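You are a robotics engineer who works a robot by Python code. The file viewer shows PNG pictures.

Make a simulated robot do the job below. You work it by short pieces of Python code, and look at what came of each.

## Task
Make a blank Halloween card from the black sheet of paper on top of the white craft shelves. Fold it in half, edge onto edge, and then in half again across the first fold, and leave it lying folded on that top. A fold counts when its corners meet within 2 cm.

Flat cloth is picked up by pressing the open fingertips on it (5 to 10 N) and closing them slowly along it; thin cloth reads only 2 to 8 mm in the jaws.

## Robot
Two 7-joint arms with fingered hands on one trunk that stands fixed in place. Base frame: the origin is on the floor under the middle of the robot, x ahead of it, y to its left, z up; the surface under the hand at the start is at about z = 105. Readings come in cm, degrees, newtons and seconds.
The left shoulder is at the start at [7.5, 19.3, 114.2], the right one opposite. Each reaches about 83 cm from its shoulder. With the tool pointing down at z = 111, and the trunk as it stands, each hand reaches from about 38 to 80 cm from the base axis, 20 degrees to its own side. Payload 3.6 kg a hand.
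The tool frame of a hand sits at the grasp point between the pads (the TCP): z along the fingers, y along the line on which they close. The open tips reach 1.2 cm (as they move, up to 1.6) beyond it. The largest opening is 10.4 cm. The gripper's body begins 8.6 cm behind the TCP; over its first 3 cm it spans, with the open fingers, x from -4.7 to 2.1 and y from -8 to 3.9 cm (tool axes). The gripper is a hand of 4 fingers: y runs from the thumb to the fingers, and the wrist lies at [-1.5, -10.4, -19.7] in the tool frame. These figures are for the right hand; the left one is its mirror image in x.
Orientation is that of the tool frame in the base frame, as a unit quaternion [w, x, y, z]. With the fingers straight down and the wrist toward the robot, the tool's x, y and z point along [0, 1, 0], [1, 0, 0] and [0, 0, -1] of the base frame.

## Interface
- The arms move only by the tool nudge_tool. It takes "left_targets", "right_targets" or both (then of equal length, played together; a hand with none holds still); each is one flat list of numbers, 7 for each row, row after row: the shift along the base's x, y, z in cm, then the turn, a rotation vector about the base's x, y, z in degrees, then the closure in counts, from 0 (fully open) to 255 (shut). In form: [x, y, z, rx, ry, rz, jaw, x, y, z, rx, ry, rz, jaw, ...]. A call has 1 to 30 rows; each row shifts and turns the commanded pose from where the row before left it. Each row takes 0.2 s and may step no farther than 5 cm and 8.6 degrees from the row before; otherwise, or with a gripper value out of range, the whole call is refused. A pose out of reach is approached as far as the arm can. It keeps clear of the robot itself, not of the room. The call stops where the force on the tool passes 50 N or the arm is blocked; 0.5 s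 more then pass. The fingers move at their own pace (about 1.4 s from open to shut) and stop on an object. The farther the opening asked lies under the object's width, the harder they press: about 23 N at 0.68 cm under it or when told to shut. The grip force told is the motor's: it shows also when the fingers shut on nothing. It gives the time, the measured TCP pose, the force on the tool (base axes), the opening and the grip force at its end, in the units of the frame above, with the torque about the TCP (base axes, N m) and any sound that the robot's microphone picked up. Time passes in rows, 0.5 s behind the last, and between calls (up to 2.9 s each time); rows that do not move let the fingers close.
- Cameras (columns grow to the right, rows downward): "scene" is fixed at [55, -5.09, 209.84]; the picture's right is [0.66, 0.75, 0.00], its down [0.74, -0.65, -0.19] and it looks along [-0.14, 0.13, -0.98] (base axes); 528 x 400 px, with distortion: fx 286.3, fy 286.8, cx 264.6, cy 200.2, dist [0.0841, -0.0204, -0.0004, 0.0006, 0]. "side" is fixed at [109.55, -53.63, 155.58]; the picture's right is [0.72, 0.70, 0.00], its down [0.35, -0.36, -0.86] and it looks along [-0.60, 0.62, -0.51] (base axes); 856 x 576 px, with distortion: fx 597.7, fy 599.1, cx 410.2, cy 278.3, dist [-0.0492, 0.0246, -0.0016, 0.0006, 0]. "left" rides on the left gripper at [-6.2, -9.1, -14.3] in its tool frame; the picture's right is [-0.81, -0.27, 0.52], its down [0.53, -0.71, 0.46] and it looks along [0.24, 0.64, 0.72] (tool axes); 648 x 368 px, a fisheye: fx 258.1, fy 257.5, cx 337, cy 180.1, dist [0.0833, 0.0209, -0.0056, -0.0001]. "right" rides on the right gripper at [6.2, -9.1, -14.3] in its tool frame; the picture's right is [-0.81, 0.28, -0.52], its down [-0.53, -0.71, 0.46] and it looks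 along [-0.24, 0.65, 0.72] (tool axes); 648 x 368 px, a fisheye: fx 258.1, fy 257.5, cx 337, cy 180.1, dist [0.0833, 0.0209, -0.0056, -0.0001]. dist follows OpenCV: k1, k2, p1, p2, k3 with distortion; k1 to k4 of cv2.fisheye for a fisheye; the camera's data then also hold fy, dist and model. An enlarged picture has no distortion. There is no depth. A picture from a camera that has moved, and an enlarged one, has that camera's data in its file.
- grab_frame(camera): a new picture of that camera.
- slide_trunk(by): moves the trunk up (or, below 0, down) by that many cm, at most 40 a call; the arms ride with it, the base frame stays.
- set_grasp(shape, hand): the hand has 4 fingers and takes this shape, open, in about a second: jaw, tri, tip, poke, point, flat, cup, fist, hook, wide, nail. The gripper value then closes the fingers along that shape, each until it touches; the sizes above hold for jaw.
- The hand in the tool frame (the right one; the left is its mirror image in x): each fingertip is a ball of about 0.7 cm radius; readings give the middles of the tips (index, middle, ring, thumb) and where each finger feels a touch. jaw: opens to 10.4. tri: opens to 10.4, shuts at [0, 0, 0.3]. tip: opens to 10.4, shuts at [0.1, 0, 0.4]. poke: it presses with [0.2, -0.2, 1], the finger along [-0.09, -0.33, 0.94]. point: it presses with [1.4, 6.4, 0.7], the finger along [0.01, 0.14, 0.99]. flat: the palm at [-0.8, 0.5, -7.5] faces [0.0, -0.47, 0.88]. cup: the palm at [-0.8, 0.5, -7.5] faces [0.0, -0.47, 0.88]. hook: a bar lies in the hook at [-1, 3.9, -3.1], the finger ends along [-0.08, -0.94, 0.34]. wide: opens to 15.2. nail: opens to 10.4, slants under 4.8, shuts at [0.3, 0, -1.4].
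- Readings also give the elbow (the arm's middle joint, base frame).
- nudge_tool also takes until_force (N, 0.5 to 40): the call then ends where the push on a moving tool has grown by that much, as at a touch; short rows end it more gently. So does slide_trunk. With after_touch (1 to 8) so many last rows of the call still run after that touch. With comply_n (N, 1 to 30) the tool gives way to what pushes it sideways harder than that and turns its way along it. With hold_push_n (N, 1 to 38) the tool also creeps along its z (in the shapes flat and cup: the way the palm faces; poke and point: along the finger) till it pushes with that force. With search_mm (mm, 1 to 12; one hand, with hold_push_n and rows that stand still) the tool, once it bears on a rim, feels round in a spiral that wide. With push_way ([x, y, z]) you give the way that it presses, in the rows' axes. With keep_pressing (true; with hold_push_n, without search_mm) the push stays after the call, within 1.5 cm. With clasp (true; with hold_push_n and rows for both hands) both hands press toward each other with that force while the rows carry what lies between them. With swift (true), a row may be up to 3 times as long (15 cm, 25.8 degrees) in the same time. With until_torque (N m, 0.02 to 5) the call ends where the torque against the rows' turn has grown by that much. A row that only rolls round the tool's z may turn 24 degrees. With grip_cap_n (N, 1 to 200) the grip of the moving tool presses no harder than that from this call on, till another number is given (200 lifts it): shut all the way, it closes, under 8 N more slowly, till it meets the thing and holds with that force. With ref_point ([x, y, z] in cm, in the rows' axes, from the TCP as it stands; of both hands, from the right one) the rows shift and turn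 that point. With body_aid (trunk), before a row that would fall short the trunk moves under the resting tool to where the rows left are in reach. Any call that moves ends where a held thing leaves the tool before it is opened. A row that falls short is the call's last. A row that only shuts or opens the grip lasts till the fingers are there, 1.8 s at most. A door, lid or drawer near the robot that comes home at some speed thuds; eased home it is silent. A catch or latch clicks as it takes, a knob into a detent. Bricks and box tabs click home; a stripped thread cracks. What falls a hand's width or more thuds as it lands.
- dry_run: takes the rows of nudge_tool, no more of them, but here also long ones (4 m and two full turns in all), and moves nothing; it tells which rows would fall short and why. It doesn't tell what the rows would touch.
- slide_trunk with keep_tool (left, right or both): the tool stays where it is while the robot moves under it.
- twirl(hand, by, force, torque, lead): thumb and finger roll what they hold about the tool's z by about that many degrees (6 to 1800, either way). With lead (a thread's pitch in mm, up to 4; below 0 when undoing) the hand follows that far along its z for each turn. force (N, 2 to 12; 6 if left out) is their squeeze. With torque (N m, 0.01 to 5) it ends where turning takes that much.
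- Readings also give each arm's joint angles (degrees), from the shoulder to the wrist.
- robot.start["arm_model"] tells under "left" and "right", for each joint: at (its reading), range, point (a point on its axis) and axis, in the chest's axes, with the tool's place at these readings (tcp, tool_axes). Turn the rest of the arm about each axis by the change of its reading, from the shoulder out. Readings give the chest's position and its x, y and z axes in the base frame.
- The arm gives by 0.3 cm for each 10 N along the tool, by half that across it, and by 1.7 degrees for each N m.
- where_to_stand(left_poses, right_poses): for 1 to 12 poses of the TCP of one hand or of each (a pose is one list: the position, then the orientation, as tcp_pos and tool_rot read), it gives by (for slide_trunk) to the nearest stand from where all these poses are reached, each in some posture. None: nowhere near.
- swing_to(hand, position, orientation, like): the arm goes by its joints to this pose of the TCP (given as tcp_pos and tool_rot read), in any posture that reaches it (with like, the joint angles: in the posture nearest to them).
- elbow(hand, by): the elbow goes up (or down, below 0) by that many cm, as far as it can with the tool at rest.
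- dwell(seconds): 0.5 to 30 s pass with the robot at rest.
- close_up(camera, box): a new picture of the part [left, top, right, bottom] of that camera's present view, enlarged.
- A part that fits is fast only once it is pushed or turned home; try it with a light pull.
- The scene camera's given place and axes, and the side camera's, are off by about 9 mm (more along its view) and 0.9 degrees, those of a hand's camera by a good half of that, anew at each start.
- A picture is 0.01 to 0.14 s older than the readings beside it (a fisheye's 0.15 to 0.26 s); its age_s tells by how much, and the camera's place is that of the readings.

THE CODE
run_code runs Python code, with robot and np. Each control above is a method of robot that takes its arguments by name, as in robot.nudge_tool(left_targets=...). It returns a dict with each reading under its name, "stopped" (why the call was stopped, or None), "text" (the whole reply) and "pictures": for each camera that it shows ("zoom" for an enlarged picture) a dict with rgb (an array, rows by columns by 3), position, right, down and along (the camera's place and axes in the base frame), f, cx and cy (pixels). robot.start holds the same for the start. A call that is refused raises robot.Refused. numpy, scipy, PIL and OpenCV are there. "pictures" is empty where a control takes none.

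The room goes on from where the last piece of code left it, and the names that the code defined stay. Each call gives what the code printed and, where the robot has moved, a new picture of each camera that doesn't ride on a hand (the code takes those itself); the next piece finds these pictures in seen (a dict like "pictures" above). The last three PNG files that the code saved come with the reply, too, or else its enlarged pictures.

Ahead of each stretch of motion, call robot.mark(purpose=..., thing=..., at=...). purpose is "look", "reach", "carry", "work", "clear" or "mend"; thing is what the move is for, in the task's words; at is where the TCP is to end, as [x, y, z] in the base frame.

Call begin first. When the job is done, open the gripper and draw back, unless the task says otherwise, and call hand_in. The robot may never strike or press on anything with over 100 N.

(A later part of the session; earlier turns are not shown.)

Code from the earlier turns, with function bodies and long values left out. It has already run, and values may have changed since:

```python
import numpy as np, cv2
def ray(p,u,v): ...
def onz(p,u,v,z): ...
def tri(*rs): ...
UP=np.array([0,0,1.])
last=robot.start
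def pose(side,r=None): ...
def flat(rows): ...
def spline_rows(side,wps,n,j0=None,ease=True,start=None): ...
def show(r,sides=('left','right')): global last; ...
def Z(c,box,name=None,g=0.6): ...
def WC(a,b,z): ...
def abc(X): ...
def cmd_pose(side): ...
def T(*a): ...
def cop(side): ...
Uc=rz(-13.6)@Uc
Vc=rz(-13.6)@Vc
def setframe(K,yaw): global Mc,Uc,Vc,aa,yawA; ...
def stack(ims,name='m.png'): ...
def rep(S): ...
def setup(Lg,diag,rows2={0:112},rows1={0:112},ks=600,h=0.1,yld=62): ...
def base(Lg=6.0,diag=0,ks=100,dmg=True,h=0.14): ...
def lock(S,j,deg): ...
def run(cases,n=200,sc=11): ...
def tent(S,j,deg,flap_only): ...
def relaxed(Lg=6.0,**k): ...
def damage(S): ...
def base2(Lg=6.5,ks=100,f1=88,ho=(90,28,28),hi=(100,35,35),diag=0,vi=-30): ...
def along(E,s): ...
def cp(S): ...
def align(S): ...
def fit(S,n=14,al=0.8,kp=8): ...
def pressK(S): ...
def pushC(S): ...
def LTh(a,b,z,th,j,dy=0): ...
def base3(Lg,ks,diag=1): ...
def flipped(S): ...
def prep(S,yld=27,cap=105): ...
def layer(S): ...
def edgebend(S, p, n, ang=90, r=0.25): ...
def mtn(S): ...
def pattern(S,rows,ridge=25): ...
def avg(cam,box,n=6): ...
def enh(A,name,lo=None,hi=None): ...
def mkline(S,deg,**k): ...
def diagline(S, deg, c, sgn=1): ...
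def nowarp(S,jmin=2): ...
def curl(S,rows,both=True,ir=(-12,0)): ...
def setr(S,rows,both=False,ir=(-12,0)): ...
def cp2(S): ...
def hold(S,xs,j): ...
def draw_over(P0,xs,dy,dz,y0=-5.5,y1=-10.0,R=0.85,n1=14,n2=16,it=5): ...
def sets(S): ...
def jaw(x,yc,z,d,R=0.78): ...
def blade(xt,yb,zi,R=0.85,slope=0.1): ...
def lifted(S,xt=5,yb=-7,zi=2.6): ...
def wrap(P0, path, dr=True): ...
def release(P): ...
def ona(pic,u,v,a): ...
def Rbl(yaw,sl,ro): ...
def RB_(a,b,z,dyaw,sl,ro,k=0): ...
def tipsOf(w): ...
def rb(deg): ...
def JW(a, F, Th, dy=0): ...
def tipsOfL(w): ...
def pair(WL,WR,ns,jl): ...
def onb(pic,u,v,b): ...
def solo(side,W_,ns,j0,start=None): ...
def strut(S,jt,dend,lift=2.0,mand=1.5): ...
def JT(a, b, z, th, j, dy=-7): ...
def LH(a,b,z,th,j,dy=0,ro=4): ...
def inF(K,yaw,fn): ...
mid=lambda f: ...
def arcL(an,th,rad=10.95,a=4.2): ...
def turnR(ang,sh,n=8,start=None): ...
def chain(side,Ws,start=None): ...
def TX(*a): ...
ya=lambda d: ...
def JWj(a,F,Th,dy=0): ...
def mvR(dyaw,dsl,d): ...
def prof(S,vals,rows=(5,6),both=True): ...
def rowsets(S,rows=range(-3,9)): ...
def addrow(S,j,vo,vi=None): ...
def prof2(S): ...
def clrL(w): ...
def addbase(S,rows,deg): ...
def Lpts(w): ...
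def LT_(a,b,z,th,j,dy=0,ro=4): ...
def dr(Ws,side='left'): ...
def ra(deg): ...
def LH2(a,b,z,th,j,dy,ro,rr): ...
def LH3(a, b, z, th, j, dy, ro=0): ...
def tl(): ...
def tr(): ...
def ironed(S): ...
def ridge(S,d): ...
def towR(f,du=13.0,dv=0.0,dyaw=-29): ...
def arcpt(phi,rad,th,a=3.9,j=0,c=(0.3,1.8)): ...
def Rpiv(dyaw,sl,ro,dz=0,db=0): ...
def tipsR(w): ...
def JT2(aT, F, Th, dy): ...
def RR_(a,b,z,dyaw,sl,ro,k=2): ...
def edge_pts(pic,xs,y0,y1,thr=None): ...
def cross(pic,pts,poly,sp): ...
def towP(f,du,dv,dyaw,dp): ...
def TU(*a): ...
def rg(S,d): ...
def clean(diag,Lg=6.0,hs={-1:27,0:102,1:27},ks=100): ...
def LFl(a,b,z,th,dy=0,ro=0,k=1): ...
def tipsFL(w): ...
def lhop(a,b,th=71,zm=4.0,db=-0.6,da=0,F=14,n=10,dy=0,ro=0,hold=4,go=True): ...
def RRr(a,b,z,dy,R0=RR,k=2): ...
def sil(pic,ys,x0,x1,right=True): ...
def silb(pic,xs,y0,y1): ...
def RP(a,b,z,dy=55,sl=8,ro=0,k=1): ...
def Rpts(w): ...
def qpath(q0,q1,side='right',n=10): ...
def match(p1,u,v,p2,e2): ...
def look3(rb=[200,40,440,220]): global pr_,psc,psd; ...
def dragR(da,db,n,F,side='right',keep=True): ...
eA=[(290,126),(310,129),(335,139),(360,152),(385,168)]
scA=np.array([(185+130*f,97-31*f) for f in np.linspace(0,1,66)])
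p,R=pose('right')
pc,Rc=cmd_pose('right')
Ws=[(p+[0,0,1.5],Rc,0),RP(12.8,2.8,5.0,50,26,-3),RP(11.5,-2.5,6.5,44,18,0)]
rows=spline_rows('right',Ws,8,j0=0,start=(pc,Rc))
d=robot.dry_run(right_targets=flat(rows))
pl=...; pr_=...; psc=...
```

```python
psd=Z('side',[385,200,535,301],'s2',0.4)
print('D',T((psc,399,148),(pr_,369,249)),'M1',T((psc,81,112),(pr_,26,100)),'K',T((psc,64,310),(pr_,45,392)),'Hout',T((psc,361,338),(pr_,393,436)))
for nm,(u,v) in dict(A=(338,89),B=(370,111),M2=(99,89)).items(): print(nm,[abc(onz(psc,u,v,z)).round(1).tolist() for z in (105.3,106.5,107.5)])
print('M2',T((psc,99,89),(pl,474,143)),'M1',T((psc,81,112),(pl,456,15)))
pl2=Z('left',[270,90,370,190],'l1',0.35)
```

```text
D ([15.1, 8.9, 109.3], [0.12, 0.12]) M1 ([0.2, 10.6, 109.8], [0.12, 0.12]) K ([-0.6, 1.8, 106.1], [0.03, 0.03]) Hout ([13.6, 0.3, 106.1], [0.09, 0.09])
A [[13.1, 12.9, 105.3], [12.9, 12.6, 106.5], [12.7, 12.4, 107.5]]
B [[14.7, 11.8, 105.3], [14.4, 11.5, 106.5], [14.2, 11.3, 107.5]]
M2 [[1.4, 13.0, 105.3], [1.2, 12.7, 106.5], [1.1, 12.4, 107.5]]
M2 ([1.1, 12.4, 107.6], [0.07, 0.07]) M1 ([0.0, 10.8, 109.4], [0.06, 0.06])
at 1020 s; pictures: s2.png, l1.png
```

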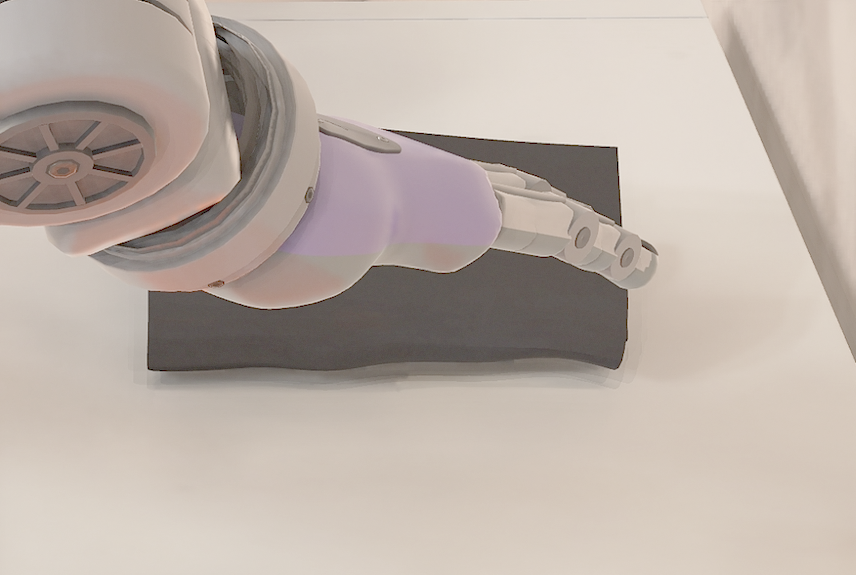

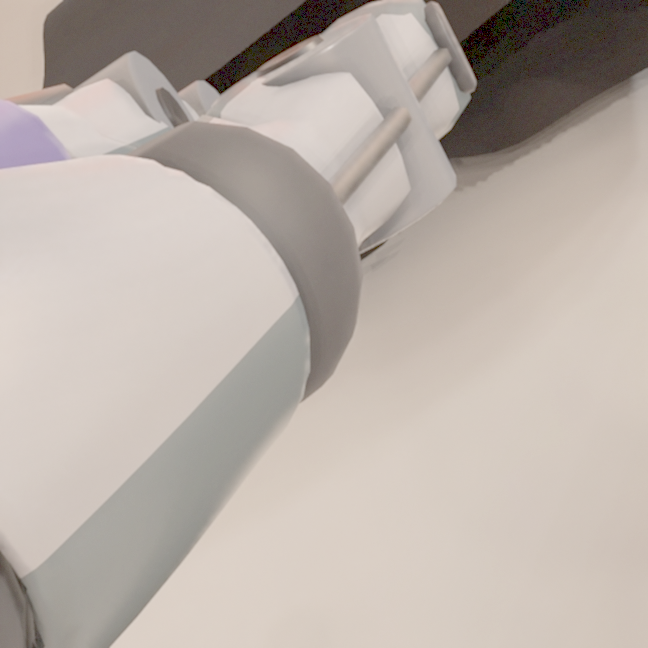

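```python
Kx=WC(-0.6,1.8,105);setframe(Kx[:2],43.4)
for nm,X in dict(D=tri(ray(psc,399,148),ray(psd,617,147))[0],Hout=tri(ray(psc,361,338),ray(psd,617,369))[0],K=tri(ray(psc,64,310),ray(psd,148,369))[0],A=onz(psc,338,89,106.5),B=onz(psc,370,111,106.3)).items(): print(nm,abc(X).round(1))
print([abc(onz(psc,u,v,106.2)).round(1).tolist() for u,v in ((130,313),(175,322),(225,322),(280,329),(330,334))])
print(tl(),tr())
WR=[RP(12.9,-2.2,3.5,54,14,0),RP(12.9,-1.35,1.25,56,12,-1)]
print(dr(WR,'right'),tipsR(WR[-1]),Rpts(WR[-1]))
WL=[LFl(12.0,13.0,3.4,80),LFl(12.2,9.0,2.6,78),LFl(12.3,6.0,2.3,76),LFl(12.3,4.4,1.8,73),LFl(12.3,3.2,0.85,71)]
print(dr(WL));print([tipsFL(w) for w in WL],clrL(WL[0]))
```

```text
D [ 14.9   8.7 109.1]
Hout [ 14.2   0.  105.8]
K [ -0.    0.1 105.7]
A [ 12.4  12.1 106.5]
B [ 14.   11.2 106.3]
[[3.1, 0.1, 106.2], [5.3, -0.1, 106.2], [7.7, 0.1, 106.2], [10.4, 0.0, 106.2], [12.7, 0.0, 106.2]]
[[9.07, 15.97, 112.9], [11.42, 15.24, 112.18], [13.43, 16.3, 112.72], [5.87, 19.35, 115.59]] [[10.19, -2.23, 112.03], [12.62, -2.97, 111.88], [13.74, -5.05, 112.09], [5.31, -3.63, 113.74]]
every row is in reach [[10.4, -1.0, 106.4], [12.9, -1.4, 106.2], [14.1, -3.3, 106.4], [5.4, -2.9, 107.5]] {'cam': [40.3, -2.4, 112.8], 'wrist': [47.1, 1.9, 117.8], 'body': [40.5, 6.6, 108.5]}
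every row is in reach
[[[9.7, 13.9, 108.8], [12.0, 13.0, 108.4], [14.1, 13.9, 108.7], [6.2, 18.2, 110.6]], [[9.9, 9.9, 108.0], [12.2, 9.0, 107.6], [14.3, 9.9, 107.9], [6.4, 14.3, 109.6]], [[10.0, 7.0, 107.6], [12.3, 6.0, 107.3], [14.4, 6.9, 107.5], [6.5, 11.3, 109.1]], [[10.0, 5.4, 107.1], [12.3, 4.4, 106.8], [14.4, 5.4, 107.0], [6.5, 9.8, 108.4]], [[10.0, 4.2, 106.1], [12.3, 3.2, 105.8], [14.4, 4.2, 106.0], [6.5, 8.7, 107.2]]] {'wrist': 19.0, 'body1': 21.1, 'body2': 21.2, 'pip': 19.9, 'body3': 22.0}
at 1020 s; pictures: scene, side
```

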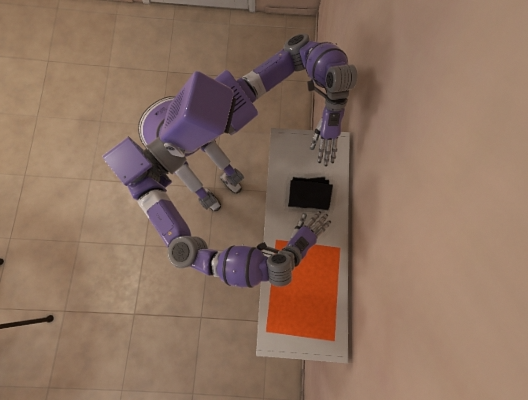

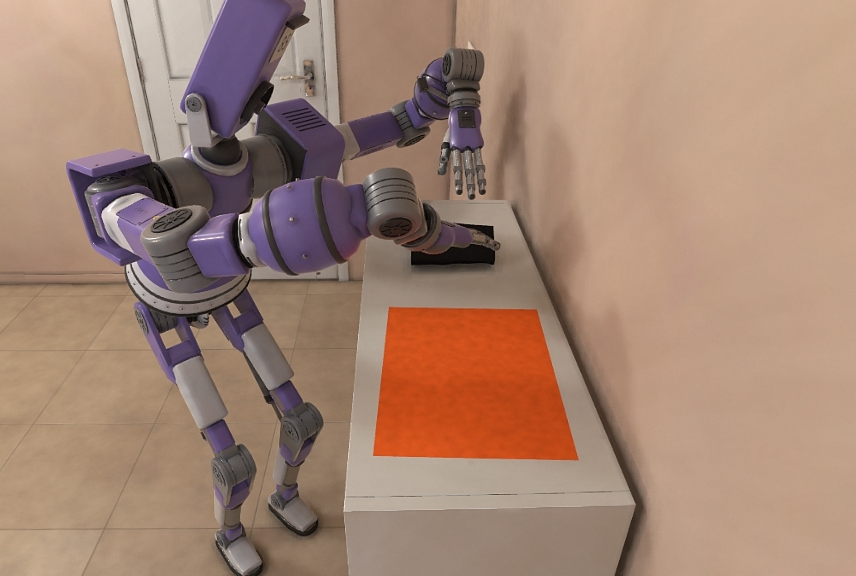

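```python
WR=[RP(12.9,-2.3,3.2,54,14,0),RP(12.9,-1.3,0.8,57,12,-1)]
rR=spline_rows('right',WR,10,j0=0,start=cmd_pose('right'));rL=spline_rows('left',WL[:2],10,j0=0,start=cmd_pose('left'))
d=robot.dry_run(left_targets=flat(rL),right_targets=flat(rR));print(d['text'][:200])
if d['text'].startswith('every'):
    robot.mark(purpose='mend',thing='black sheet: pin the inner layers behind the outer one',at=WL[-1][0].round(1).tolist())
    r=robot.nudge_tool(left_targets=flat(rL),right_targets=flat(rR));show(r);print(tl(),tr())
    psc=Z('scene',[280,165,350,218],'s1',0.5);pl=Z('left',[240,20,420,155],'l1',0.35);pr_=Z('right',[220,30,440,195],'r1',0.4)
```

```text
every row is in reach
left fingertips at the last pose, as now bent (base frame): [[47.9, 25.7, 108.6], [50.3, 26.5, 108.2], [51.2, 28.6, 108.5], [42.8, 26.9, 109.9]]
right fingertips at the last pose
t 1023.3 stopped None
left tcp uvz [  7.24  16.65 104.35] F [0.7, 0.2, -0.1] T [-0.03, -0.03, -0.02] gap 9.63 grip 0.0 q [5.1, 80.4, 46.7, 115.0, 112.2, -68.9, -26.7] elbow [-30.31   5.85 110.32]
   tips [[16.01, 14.88, 108.7], [17.27, 17.08, 108.34], [16.42, 19.24, 108.62], [11.51, 12.28, 110.09]]
right tcp uvz [ 34.29  10.5  101.3 ] F [0.6, -0.2, 0.3] T [0.04, 0.01, 0.0] gap 0.0 grip 0.1 q [117.6, 8.0, -74.7, 49.2, 124.7, -73.0, -64.7] elbow [ 40.85 -25.6  113.22]
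   tips [[26.6, 14.57, 106.19], [27.16, 17.05, 106.23], [29.16, 18.3, 106.37], [28.48, 9.67, 107.29]]
  | left joints allow a turn about the tool's z of: [160.0, -180.0]
  | right joints allow a turn about the tool's z of: [170.0, -10.0]
  | chest position: [5.78, -0.03, 114.94]
[[9.99, 9.71, 108.7], [12.28, 8.6, 108.34], [14.37, 9.59, 108.62], [7.1, 14.02, 110.09]] [[10.4, -0.88, 106.19], [12.92, -1.26, 106.23], [14.3, -3.18, 106.37], [5.64, -3.08, 107.29]]
at 1023 s; pictures: scene, side, s1.png, l1.png, r1.png
```

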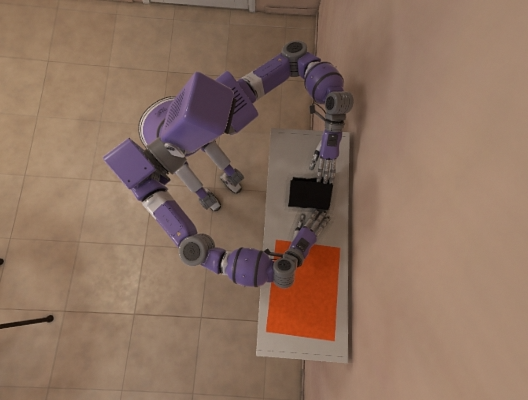

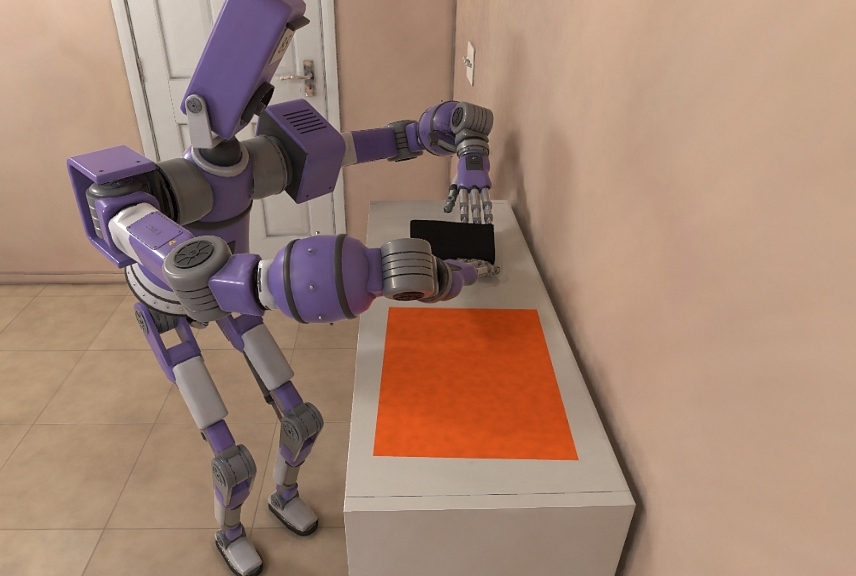

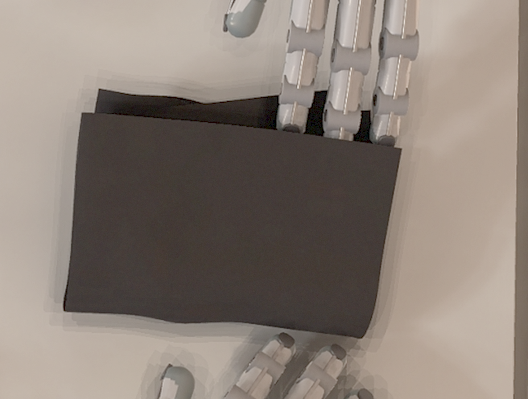

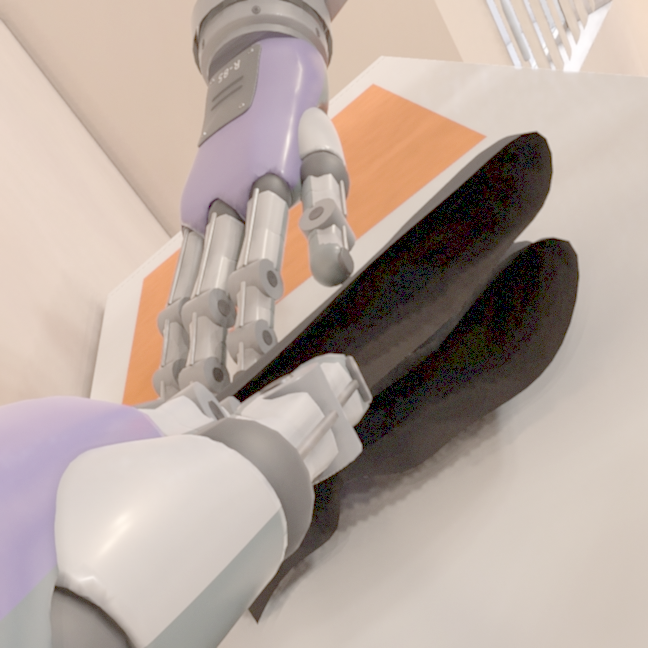

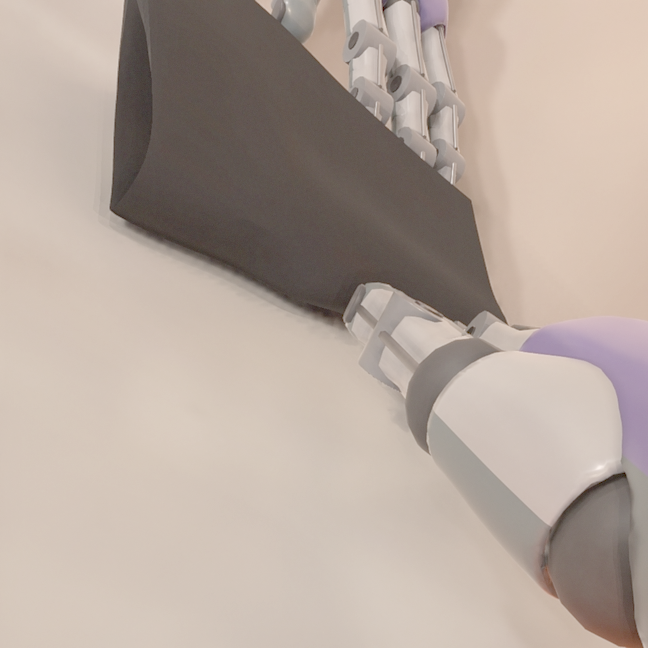

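```python
print(last['left_fingertips'],pose('left')[0]-WL[1][0],cmd_pose('left')[0]-pose('left')[0])
tFL=np.array(last['left_fingertips'])
Ws=[LFl(12.3,8.4,2.45,76),LFl(12.3,6.2,2.2,74),LFl(12.3,4.5,1.8,72),LFl(12.3,3.3,1.05,70.5)]
print([tipsFL(w) for w in Ws])
rows=solo('left',Ws,[2,3,3,3],0,start=pose('left'))
d=robot.dry_run(left_targets=flat(rows));print(d['text'][:300])
```

```text
[[-1.18, 9.56, -2.49], [1.1, 10.58, -1.9], [3.2, 9.67, -2.37], [-4.06, 5.61, -4.72]] [0.09 0.1  0.21] [-0.11 -0.06 -0.14]
[[[10.0, 9.5, 107.8], [12.3, 8.4, 107.4], [14.4, 9.4, 107.7], [7.1, 13.9, 109.0]], [[10.0, 7.3, 107.5], [12.3, 6.2, 107.2], [14.4, 7.2, 107.4], [7.1, 11.8, 108.5]], [[10.0, 5.7, 107.0], [12.3, 4.5, 106.8], [14.4, 5.5, 107.0], [7.1, 10.1, 107.9]], [[10.0, 4.5, 106.3], [12.3, 3.3, 106.0], [14.4, 4.3, 106.2], [7.1, 8.9, 107.0]]]
every row is in reach
left fingertips at the last pose, as now bent (base frame): [[51.5, 21.9, 106.2], [54.0, 22.7, 105.9], [54.8, 24.8, 106.1], [46.4, 23.3, 106.9]]
at 1023 s; pictures: scene, side
```

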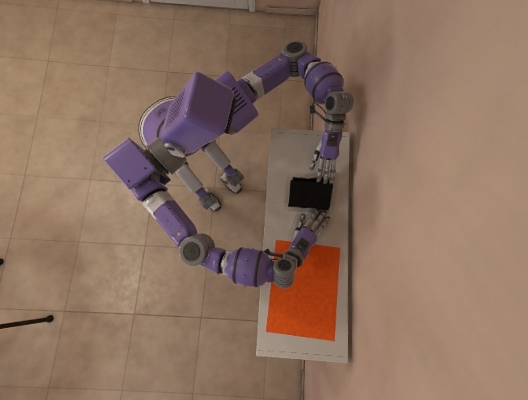

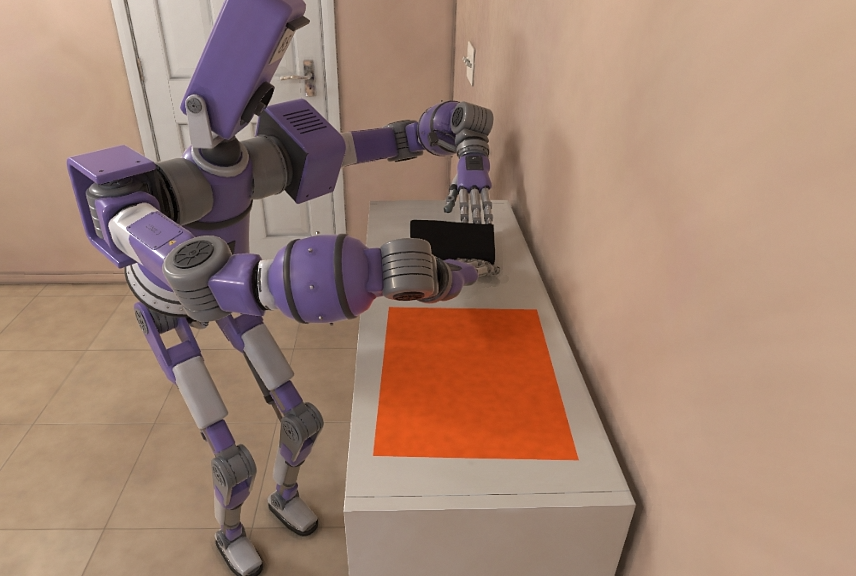

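```python
r=robot.nudge_tool(left_targets=flat(rows));show(r);print(tl(),tr())
psc=Z('scene',[280,165,350,218],'s1',0.5);pl=Z('left',[240,20,420,155],'l1',0.35);psd=Z('side',[385,200,535,301],'s2',0.4)
```

```text
t 1026.0 stopped None
left tcp uvz [ 13.2   16.26 100.68] F [0.3, 0.9, 0.4] T [-0.03, -0.08, -0.01] gap 9.63 grip 0.0 q [0.8, 85.3, 35.1, 116.1, 116.3, -45.6, -33.0] elbow [-29.1    6.63 111.92]
   tips [[21.24, 14.53, 106.28], [22.49, 16.78, 106.15], [21.68, 18.89, 106.21], [16.58, 11.96, 107.03]]
right tcp uvz [ 34.31  10.5  101.29] F [-0.2, 0.7, -0.1] T [0.03, 0.04, -0.02] gap 0.0 grip 0.1 q [117.4, 8.0, -74.8, 49.1, 124.6, -72.9, -64.9] elbow [ 40.79 -25.67 113.6 ]
   tips [[26.63, 14.58, 106.18], [27.19, 17.07, 106.22], [29.2, 18.31, 106.36], [28.49, 9.68, 107.28]]
  | left joints allow a turn about the tool's z of: [160.0, -200.0]
  | chest position: [5.81, -0.02, 115.13]
[[10.0, 4.47, 106.28], [12.33, 3.38, 106.15], [14.38, 4.33, 106.21], [7.12, 8.95, 107.03]] [[10.42, -0.9, 106.18], [12.93, -1.29, 106.22], [14.32, -3.21, 106.36], [5.65, -3.09, 107.28]]
at 1026 s; pictures: scene, side, s1.png, l1.png, s2.png
```

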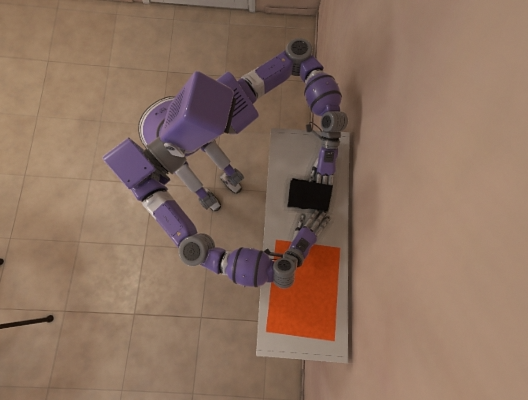

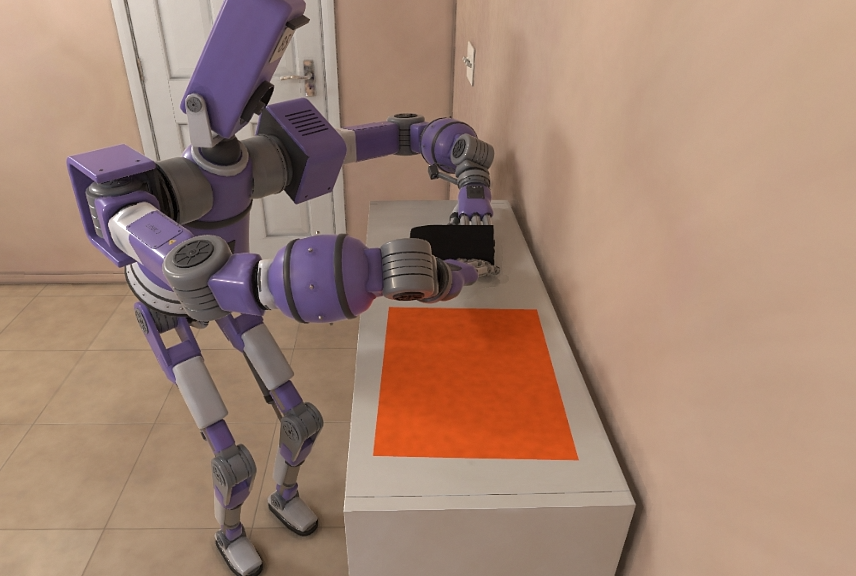

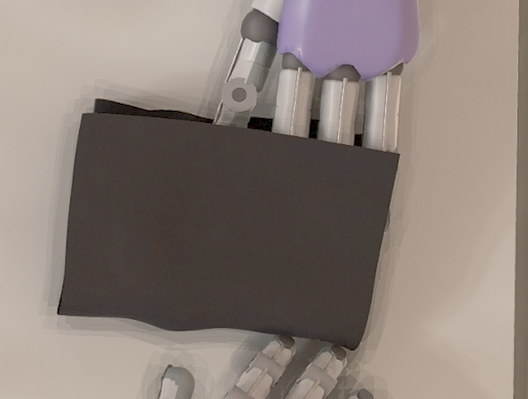

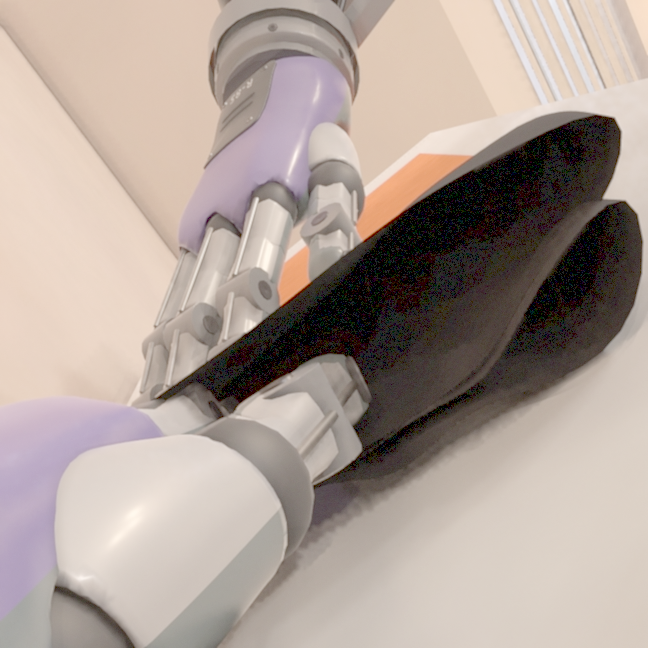

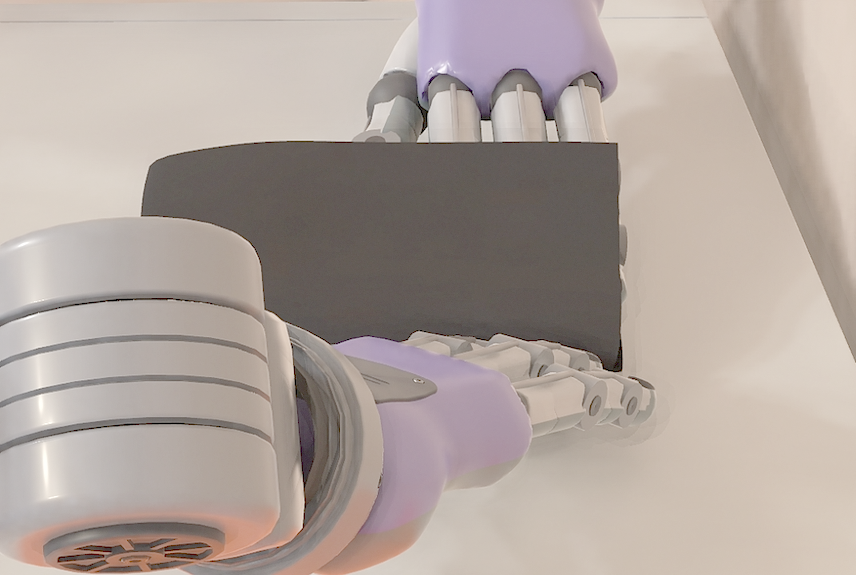

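```python
psc2=Z('scene',[310,174,334,192],'s1',0.3)
psc3=Z('scene',[308,200,332,218],'s3',0.4)
pl=Z('left',[280,95,380,195],'l1',0.3)
print([abc(onz(psc,u,v,105.6)).round(1).tolist() for u,v in ((260,118),(315,121),(363,134))],abc(onz(psc,96,99,107.4)).round(1),T((psc,400,153),(psd,617,143)))
```

```text
[[8.8, 10.5, 105.6], [11.5, 10.6, 105.6], [13.9, 10.2, 105.6]] [  0.6  10.2 107.4] ([14.9, 8.4, 109.3], [0.05, 0.05])
at 1026 s; pictures: s1.png, s3.png, l1.png
```

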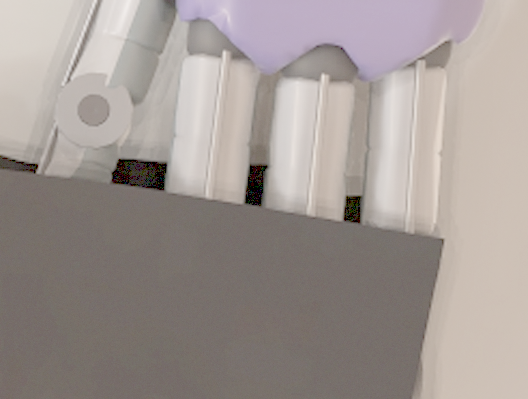

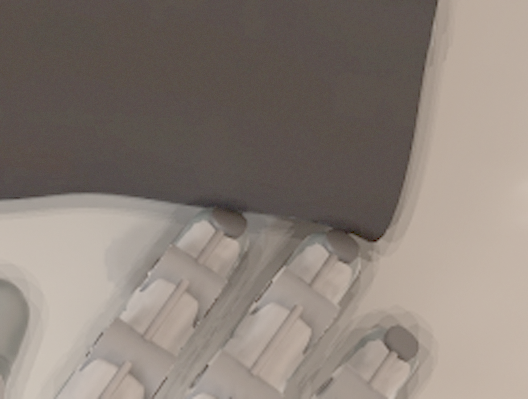

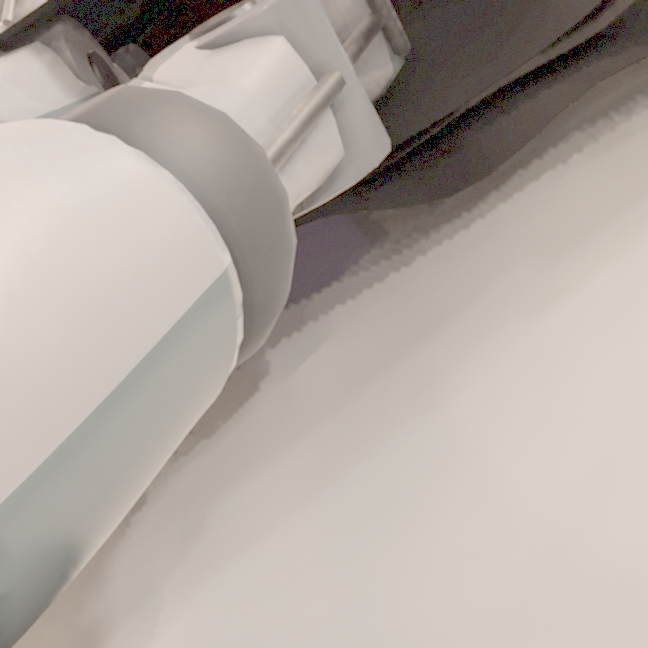

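```python
def relR(steps,side='right',**kw):
    rows=[]
    for da,db,dz in steps:
        v=Uc*da+Vc*db+UP*dz;rows+=[v[0],v[1],v[2],0,0,0,0]
    r=robot.nudge_tool(**{side+'_targets':rows},**kw);show(r);print(tl(),tr());return r
robot.mark(purpose='mend',thing='black sheet: fold the outer layer on the middle line',at=(pose('right')[0]+Vc*1.4+UP*0.2).round(1).tolist())
r=robot.nudge_tool(left_targets=[0,0,0,0,0,0,0]*4,hold_push_n=14,push_way=[0,0,-1],keep_pressing=True)
r=relR([(0,0.25,0.15),(0,0.3,0.15),(0,0.3,0.03),(0,0.3,-0.04),(0,0.25,-0.08)])
psc=Z('scene',[280,165,350,218],'s1',0.5);psd=Z('side',[385,200,535,301],'s2',0.4);pr_=Z('right',[220,30,440,195],'r1',0.4)
```

```text
t 1028.8 stopped None
left tcp uvz [13.35 16.18 99.74] F [-0.7, 0.7, 13.5] T [-0.86, -0.84, 0.02] gap 0.0 grip 0.1 q [0.4, 83.0, 33.7, 116.5, 116.6, -43.0, -36.1] elbow [-29.61   5.73 110.94]
   tips [[21.27, 14.38, 105.71], [22.46, 16.64, 105.75], [21.63, 18.87, 105.69], [16.67, 12.1, 106.33]]
right tcp uvz [ 32.84  10.46 101.53] F [1.6, -2.2, 0.8] T [0.18, 0.13, -0.15] gap 9.58 grip 0.1 q [116.9, 9.0, -74.8, 53.6, 123.9, -70.5, -61.8] elbow [ 41.38 -25.67 113.18]
   tips [[25.38, 14.65, 106.64], [25.79, 17.2, 106.44], [27.81, 18.3, 106.64], [27.06, 9.67, 107.55]]
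  | left_still pressing with: 14
  | right joints allow a turn about the tool's z of: [170.0, -20.0]
  | chest position: [5.69, -0.04, 115.15]
[[9.85, 4.43, 105.71], [12.19, 3.39, 105.75], [14.36, 4.37, 105.69], [7.26, 8.86, 106.33]] [[10.4, 0.35, 106.64], [12.98, 0.11, 106.44], [14.21, -1.83, 106.64], [5.55, -1.67, 107.55]]
at 1029 s; pictures: scene, side, s1.png, s2.png, r1.png
```

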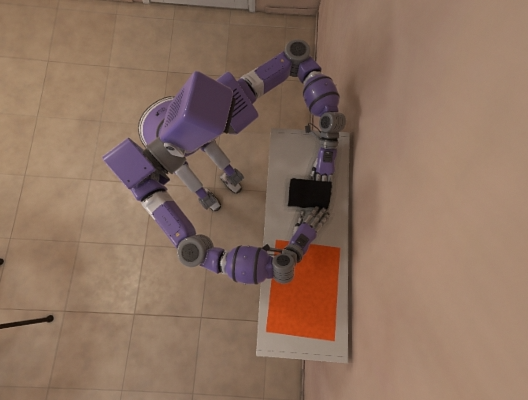

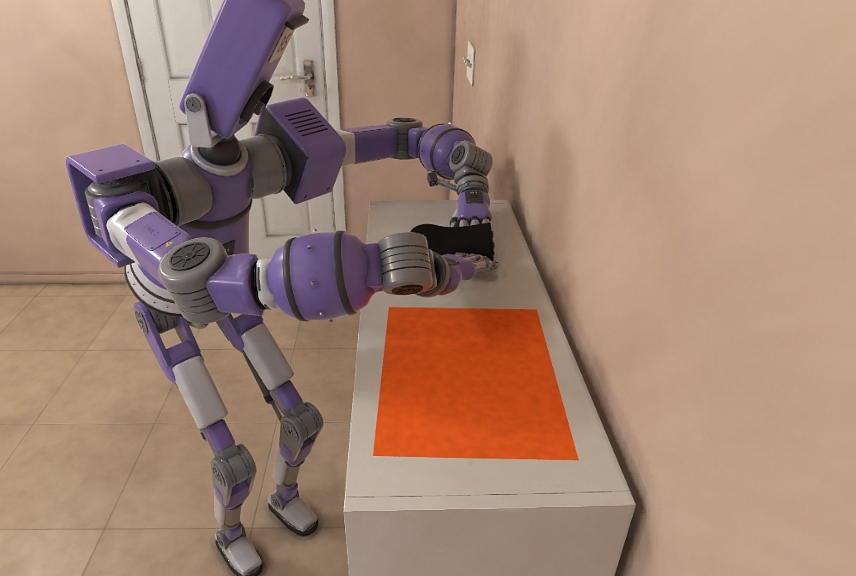

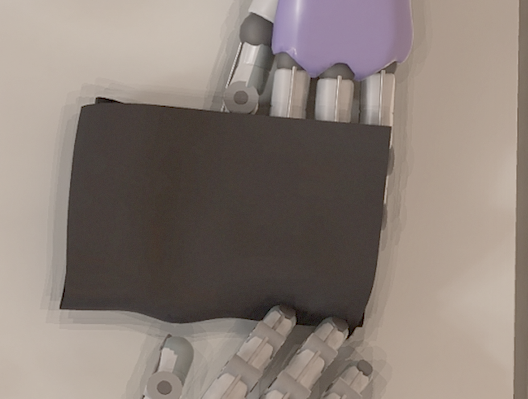

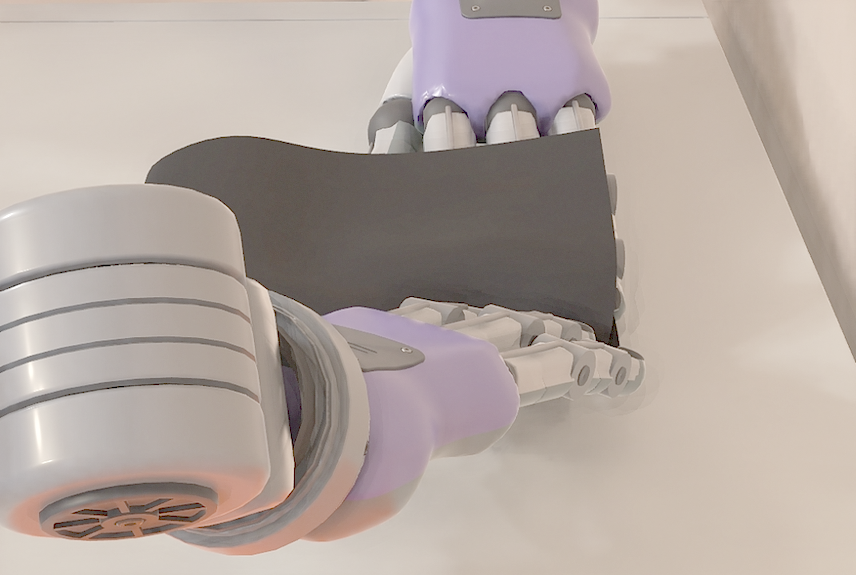

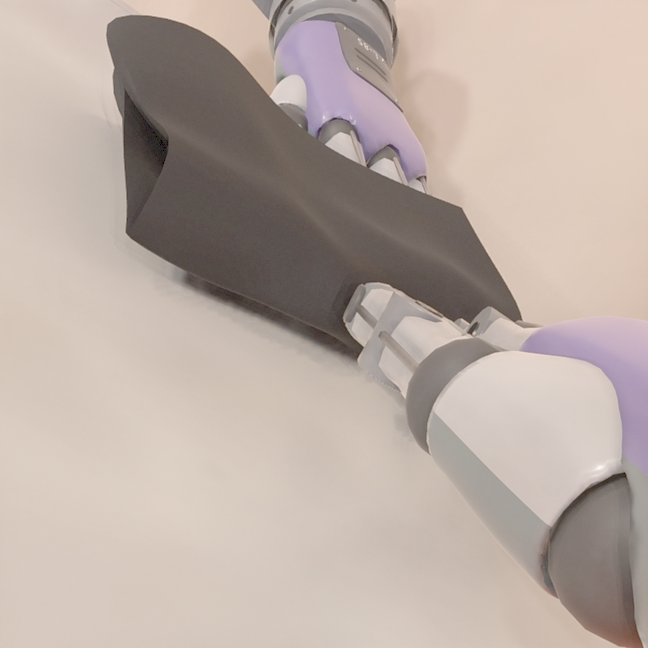

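```python
print(T((psc,391,126),(psd,598,128)),T((psc,391,126),(pr_,461,207)),'M1',abc(onz(psc,81,105,108.8)).round(1))
psd2=Z('side',[465,243,505,270],'s2',0.3)
psc3=Z('scene',[304,196,336,220],'s1',0.35)
```

```text
([14.4, 9.7, 109.3], [0.04, 0.04]) ([14.6, 9.5, 109.5], [0.19, 0.19]) M1 [ -0.2   9.5 108.8]
at 1029 s; pictures: s2.png, s1.png
```

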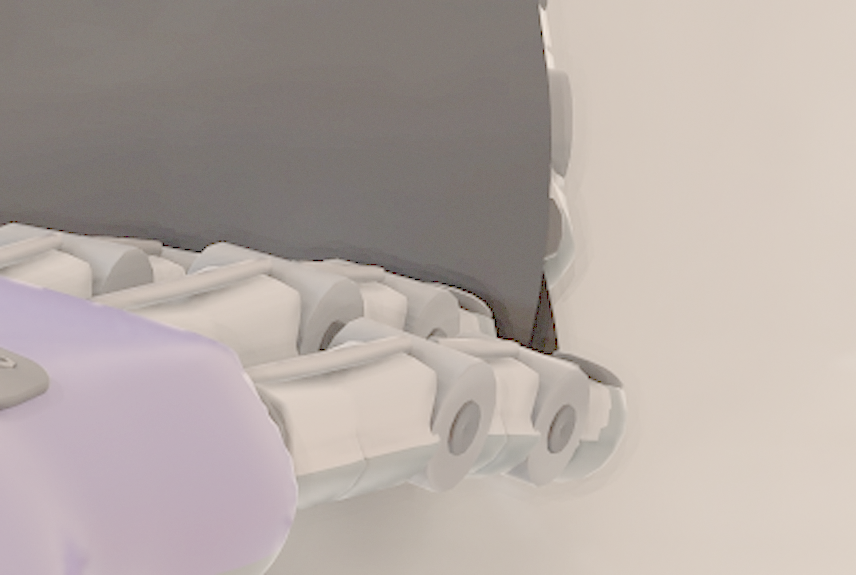

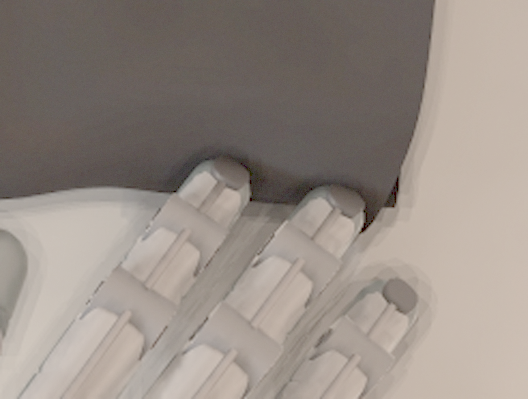

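```python
Ws=[RP(12.9,-1.3,1.6,56,12,-1),RP(12.6,-1.5,4.5,52,16,0),RP(11.5,0.5,9,47,20,0)]
rows=spline_rows('right',Ws,8,j0=0,start=pose('right'))
d=robot.dry_run(right_targets=flat(rows));print(d['text'][:100])
robot.mark(purpose='mend',thing='black sheet: hinge of the second fold',at=Ws[-1][0].round(1).tolist())
r=robot.nudge_tool(right_targets=flat(rows));show(r,('right',));print(tr())
psc=Z('scene',[280,165,350,218],'s1',0.5);psd=Z('side',[400,215,510,289],'s2',0.35);pr_=Z('right',[220,80,420,230],'r1',0.35)
```

```text
every row is in reach
right fingertips at the last pose, as now bent (base frame): [[53.2, 19.3, 114
t 1031.8 stopped None
right tcp uvz [ 31.25   7.87 110.77] F [-0.3, 0.3, -0.3] T [0.01, -0.02, 0.0] gap 0.0 grip 0.0 q [129.9, 13.1, -78.6, 66.4, 119.7, -69.8, -37.0] elbow [ 42.23 -28.14 120.78]
   tips [[24.07, 13.76, 114.56], [24.97, 16.05, 114.02], [27.16, 16.95, 114.47], [24.85, 8.72, 116.13]]
  | left_still pressing with: 14
  | right joints allow a turn about the tool's z of: [160.0, -40.0]
  | chest position: [5.51, -0.02, 115.54]
[[9.42, 1.6, 114.56], [11.76, 0.85, 114.02], [12.82, -1.27, 114.47], [4.44, 0.47, 116.13]]
at 1032 s; pictures: scene, side, s1.png, s2.png, r1.png
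```

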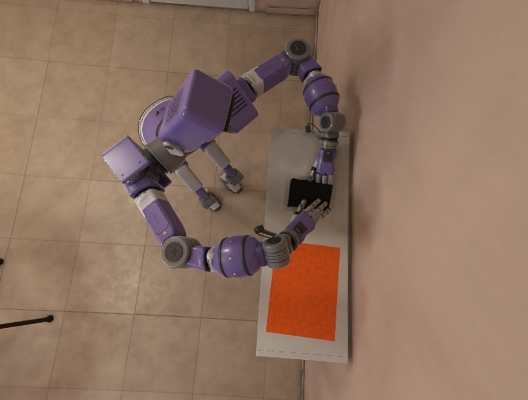

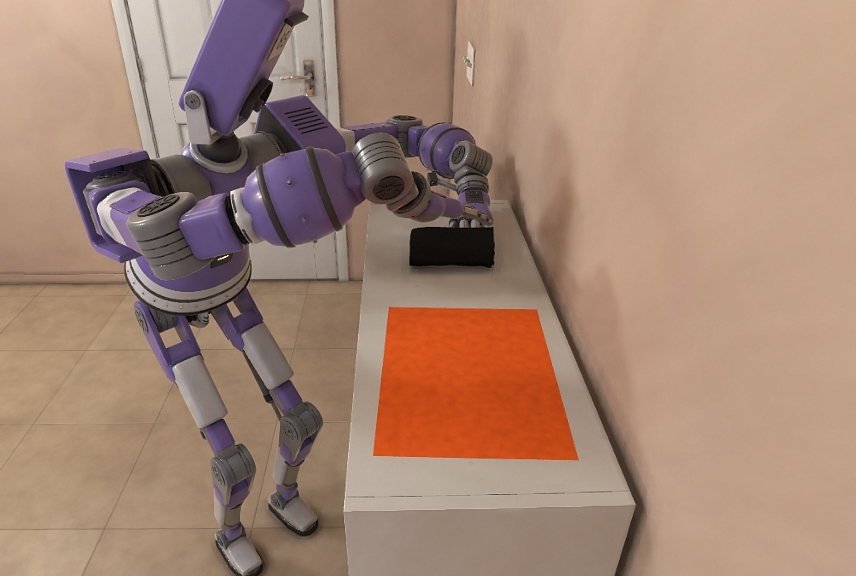

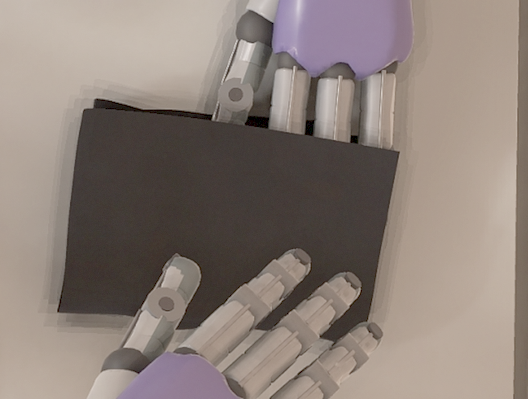

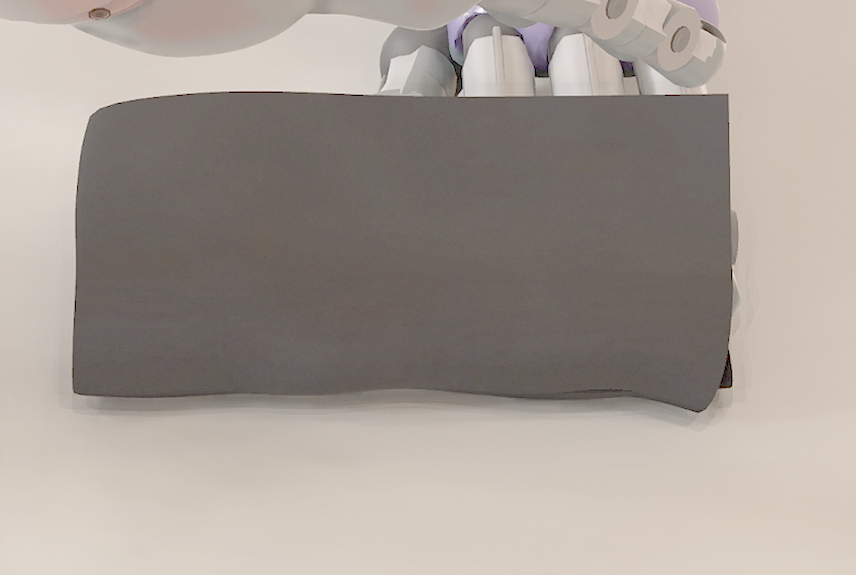

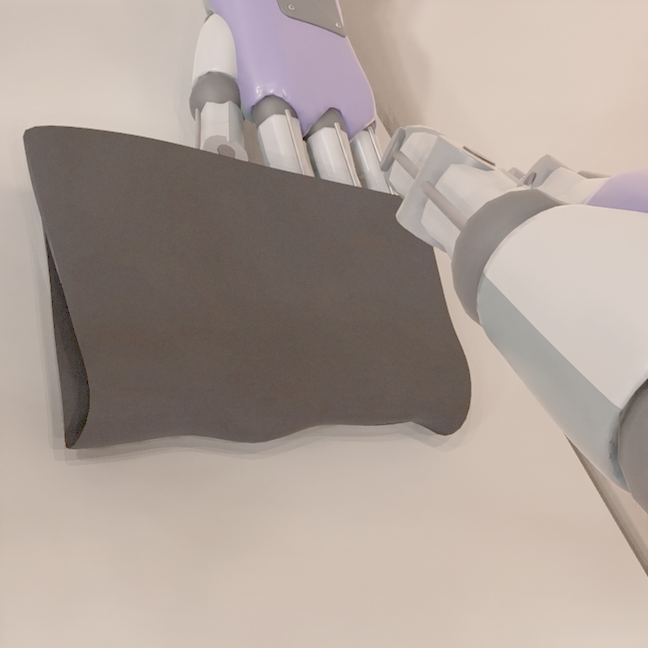

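```python
tF=np.array(last['right_fingertips']);print(tF)
def rpress(a,b,dy=57,sl=14,ro=-5,db=0.0,da=0.0,zm=4.2,F=12,n=10,hold=4,lift=False,k=1,go=True,zl=1.8):
    p,R=pose('right');pc,Rc=cmd_pose('right');cur=np.array(tr()[k])
    Ws=[]
    if lift: Ws+=[(p+[0,0,zl],Rc,0),RP(0.55*cur[0]+0.45*(a+da),0.55*cur[1]+0.45*(b+db),zm+0.1,dy,sl,ro,k)]
    Ws+=[RP(a+da,b+db,zm-0.3*lift,dy,sl,ro,k),RP(a+0.3*da,b+0.3*db,1.9,dy,sl,ro,k),RP(a,b,0.85,dy,sl,ro,k)]
    rows=spline_rows('right',Ws,n,j0=0,start=(pc,Rc) if lift else (p,R))
    d=robot.dry_run(right_targets=flat(rows));t=d['text'].split('\n')[0][:200];print(t,tipsR(Ws[-1]))
    if not(go and t.startswith('every')): return False
    robot.mark(purpose='mend',thing='black sheet: crease of the second fold',at=Ws[-1][0].round(1).tolist())
    r=robot.nudge_tool(right_targets=flat(rows));print(r['stopped'],r['right_contact_force'])
    r=robot.nudge_tool(right_targets=[0,0,0,0,0,0,0]*hold,hold_push_n=F,push_way=[0,0,-1],keep_pressing=True);show(r);print(tl(),tr(),abc(cop('right')).round(1));return True
if rpress(13.0,0.9,db=0.5):
    psc=Z('scene',[280,165,350,218],'s1',0.5);psd=Z('side',[385,200,535,301],'s2',0.4);pr_=Z('right',[220,30,440,195],'r1',0.4)
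```

```text
[[ 1.12  9.64 -2.55]
 [-1.11 10.59 -1.87]
 [-3.32  9.8  -2.41]
 [ 4.02  5.69 -4.67]]
every row is in reach [[10.5, 1.2, 106.1], [13.0, 0.9, 105.8], [14.4, -1.0, 106.4], [5.7, -1.0, 106.9]]
None [0.5, 0.3, 6.0]
t 1035.9 stopped None
left tcp uvz [13.37 16.16 99.65] F [0.5, 0.0, 14.9] T [-0.92, -0.83, 0.02] gap 0.02 grip 0.1 q [0.4, 83.1, 33.5, 116.4, 116.9, -42.8, -36.4] elbow [-29.79   6.24 111.05]
   tips [[21.23, 14.42, 105.56], [22.41, 16.6, 105.5], [21.58, 18.88, 105.61], [16.61, 11.79, 106.16]]
right tcp uvz [ 32.62  10.85 101.2 ] F [3.0, -1.1, 6.0] T [0.57, 0.29, -0.26] gap 9.61 grip 0.1 q [116.7, 9.9, -75.7, 56.8, 122.0, -67.2, -62.7] elbow [ 41.45 -26.47 113.13]
   tips [[24.81, 14.69, 106.13], [25.26, 17.19, 105.95], [27.28, 18.4, 106.42], [26.55, 9.74, 106.88]]
  | left_mean force: [-0.11, 0.69, 14.51]
  | left_still pressing with: 14
  | right_mean force: [2.39, -1.47, 6.25]
  | right_still pressing with: 12
  | right joints allow a turn about the tool's z of: [180.0, -20.0]
  | chest position: [5.77, 0.0, 115.27]
[[9.88, 4.47, 105.56], [12.14, 3.44, 105.5], [14.36, 4.42, 105.61], [6.95, 8.9, 106.16]] [[10.4, 0.92, 106.13], [12.93, 0.64, 105.95], [14.27, -1.29, 106.42], [5.58, -1.15, 106.88]] [ 11.    1.3 105. ]
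at 1036 s; pictures: scene, side, s1.png, s2.png, r1.png
```

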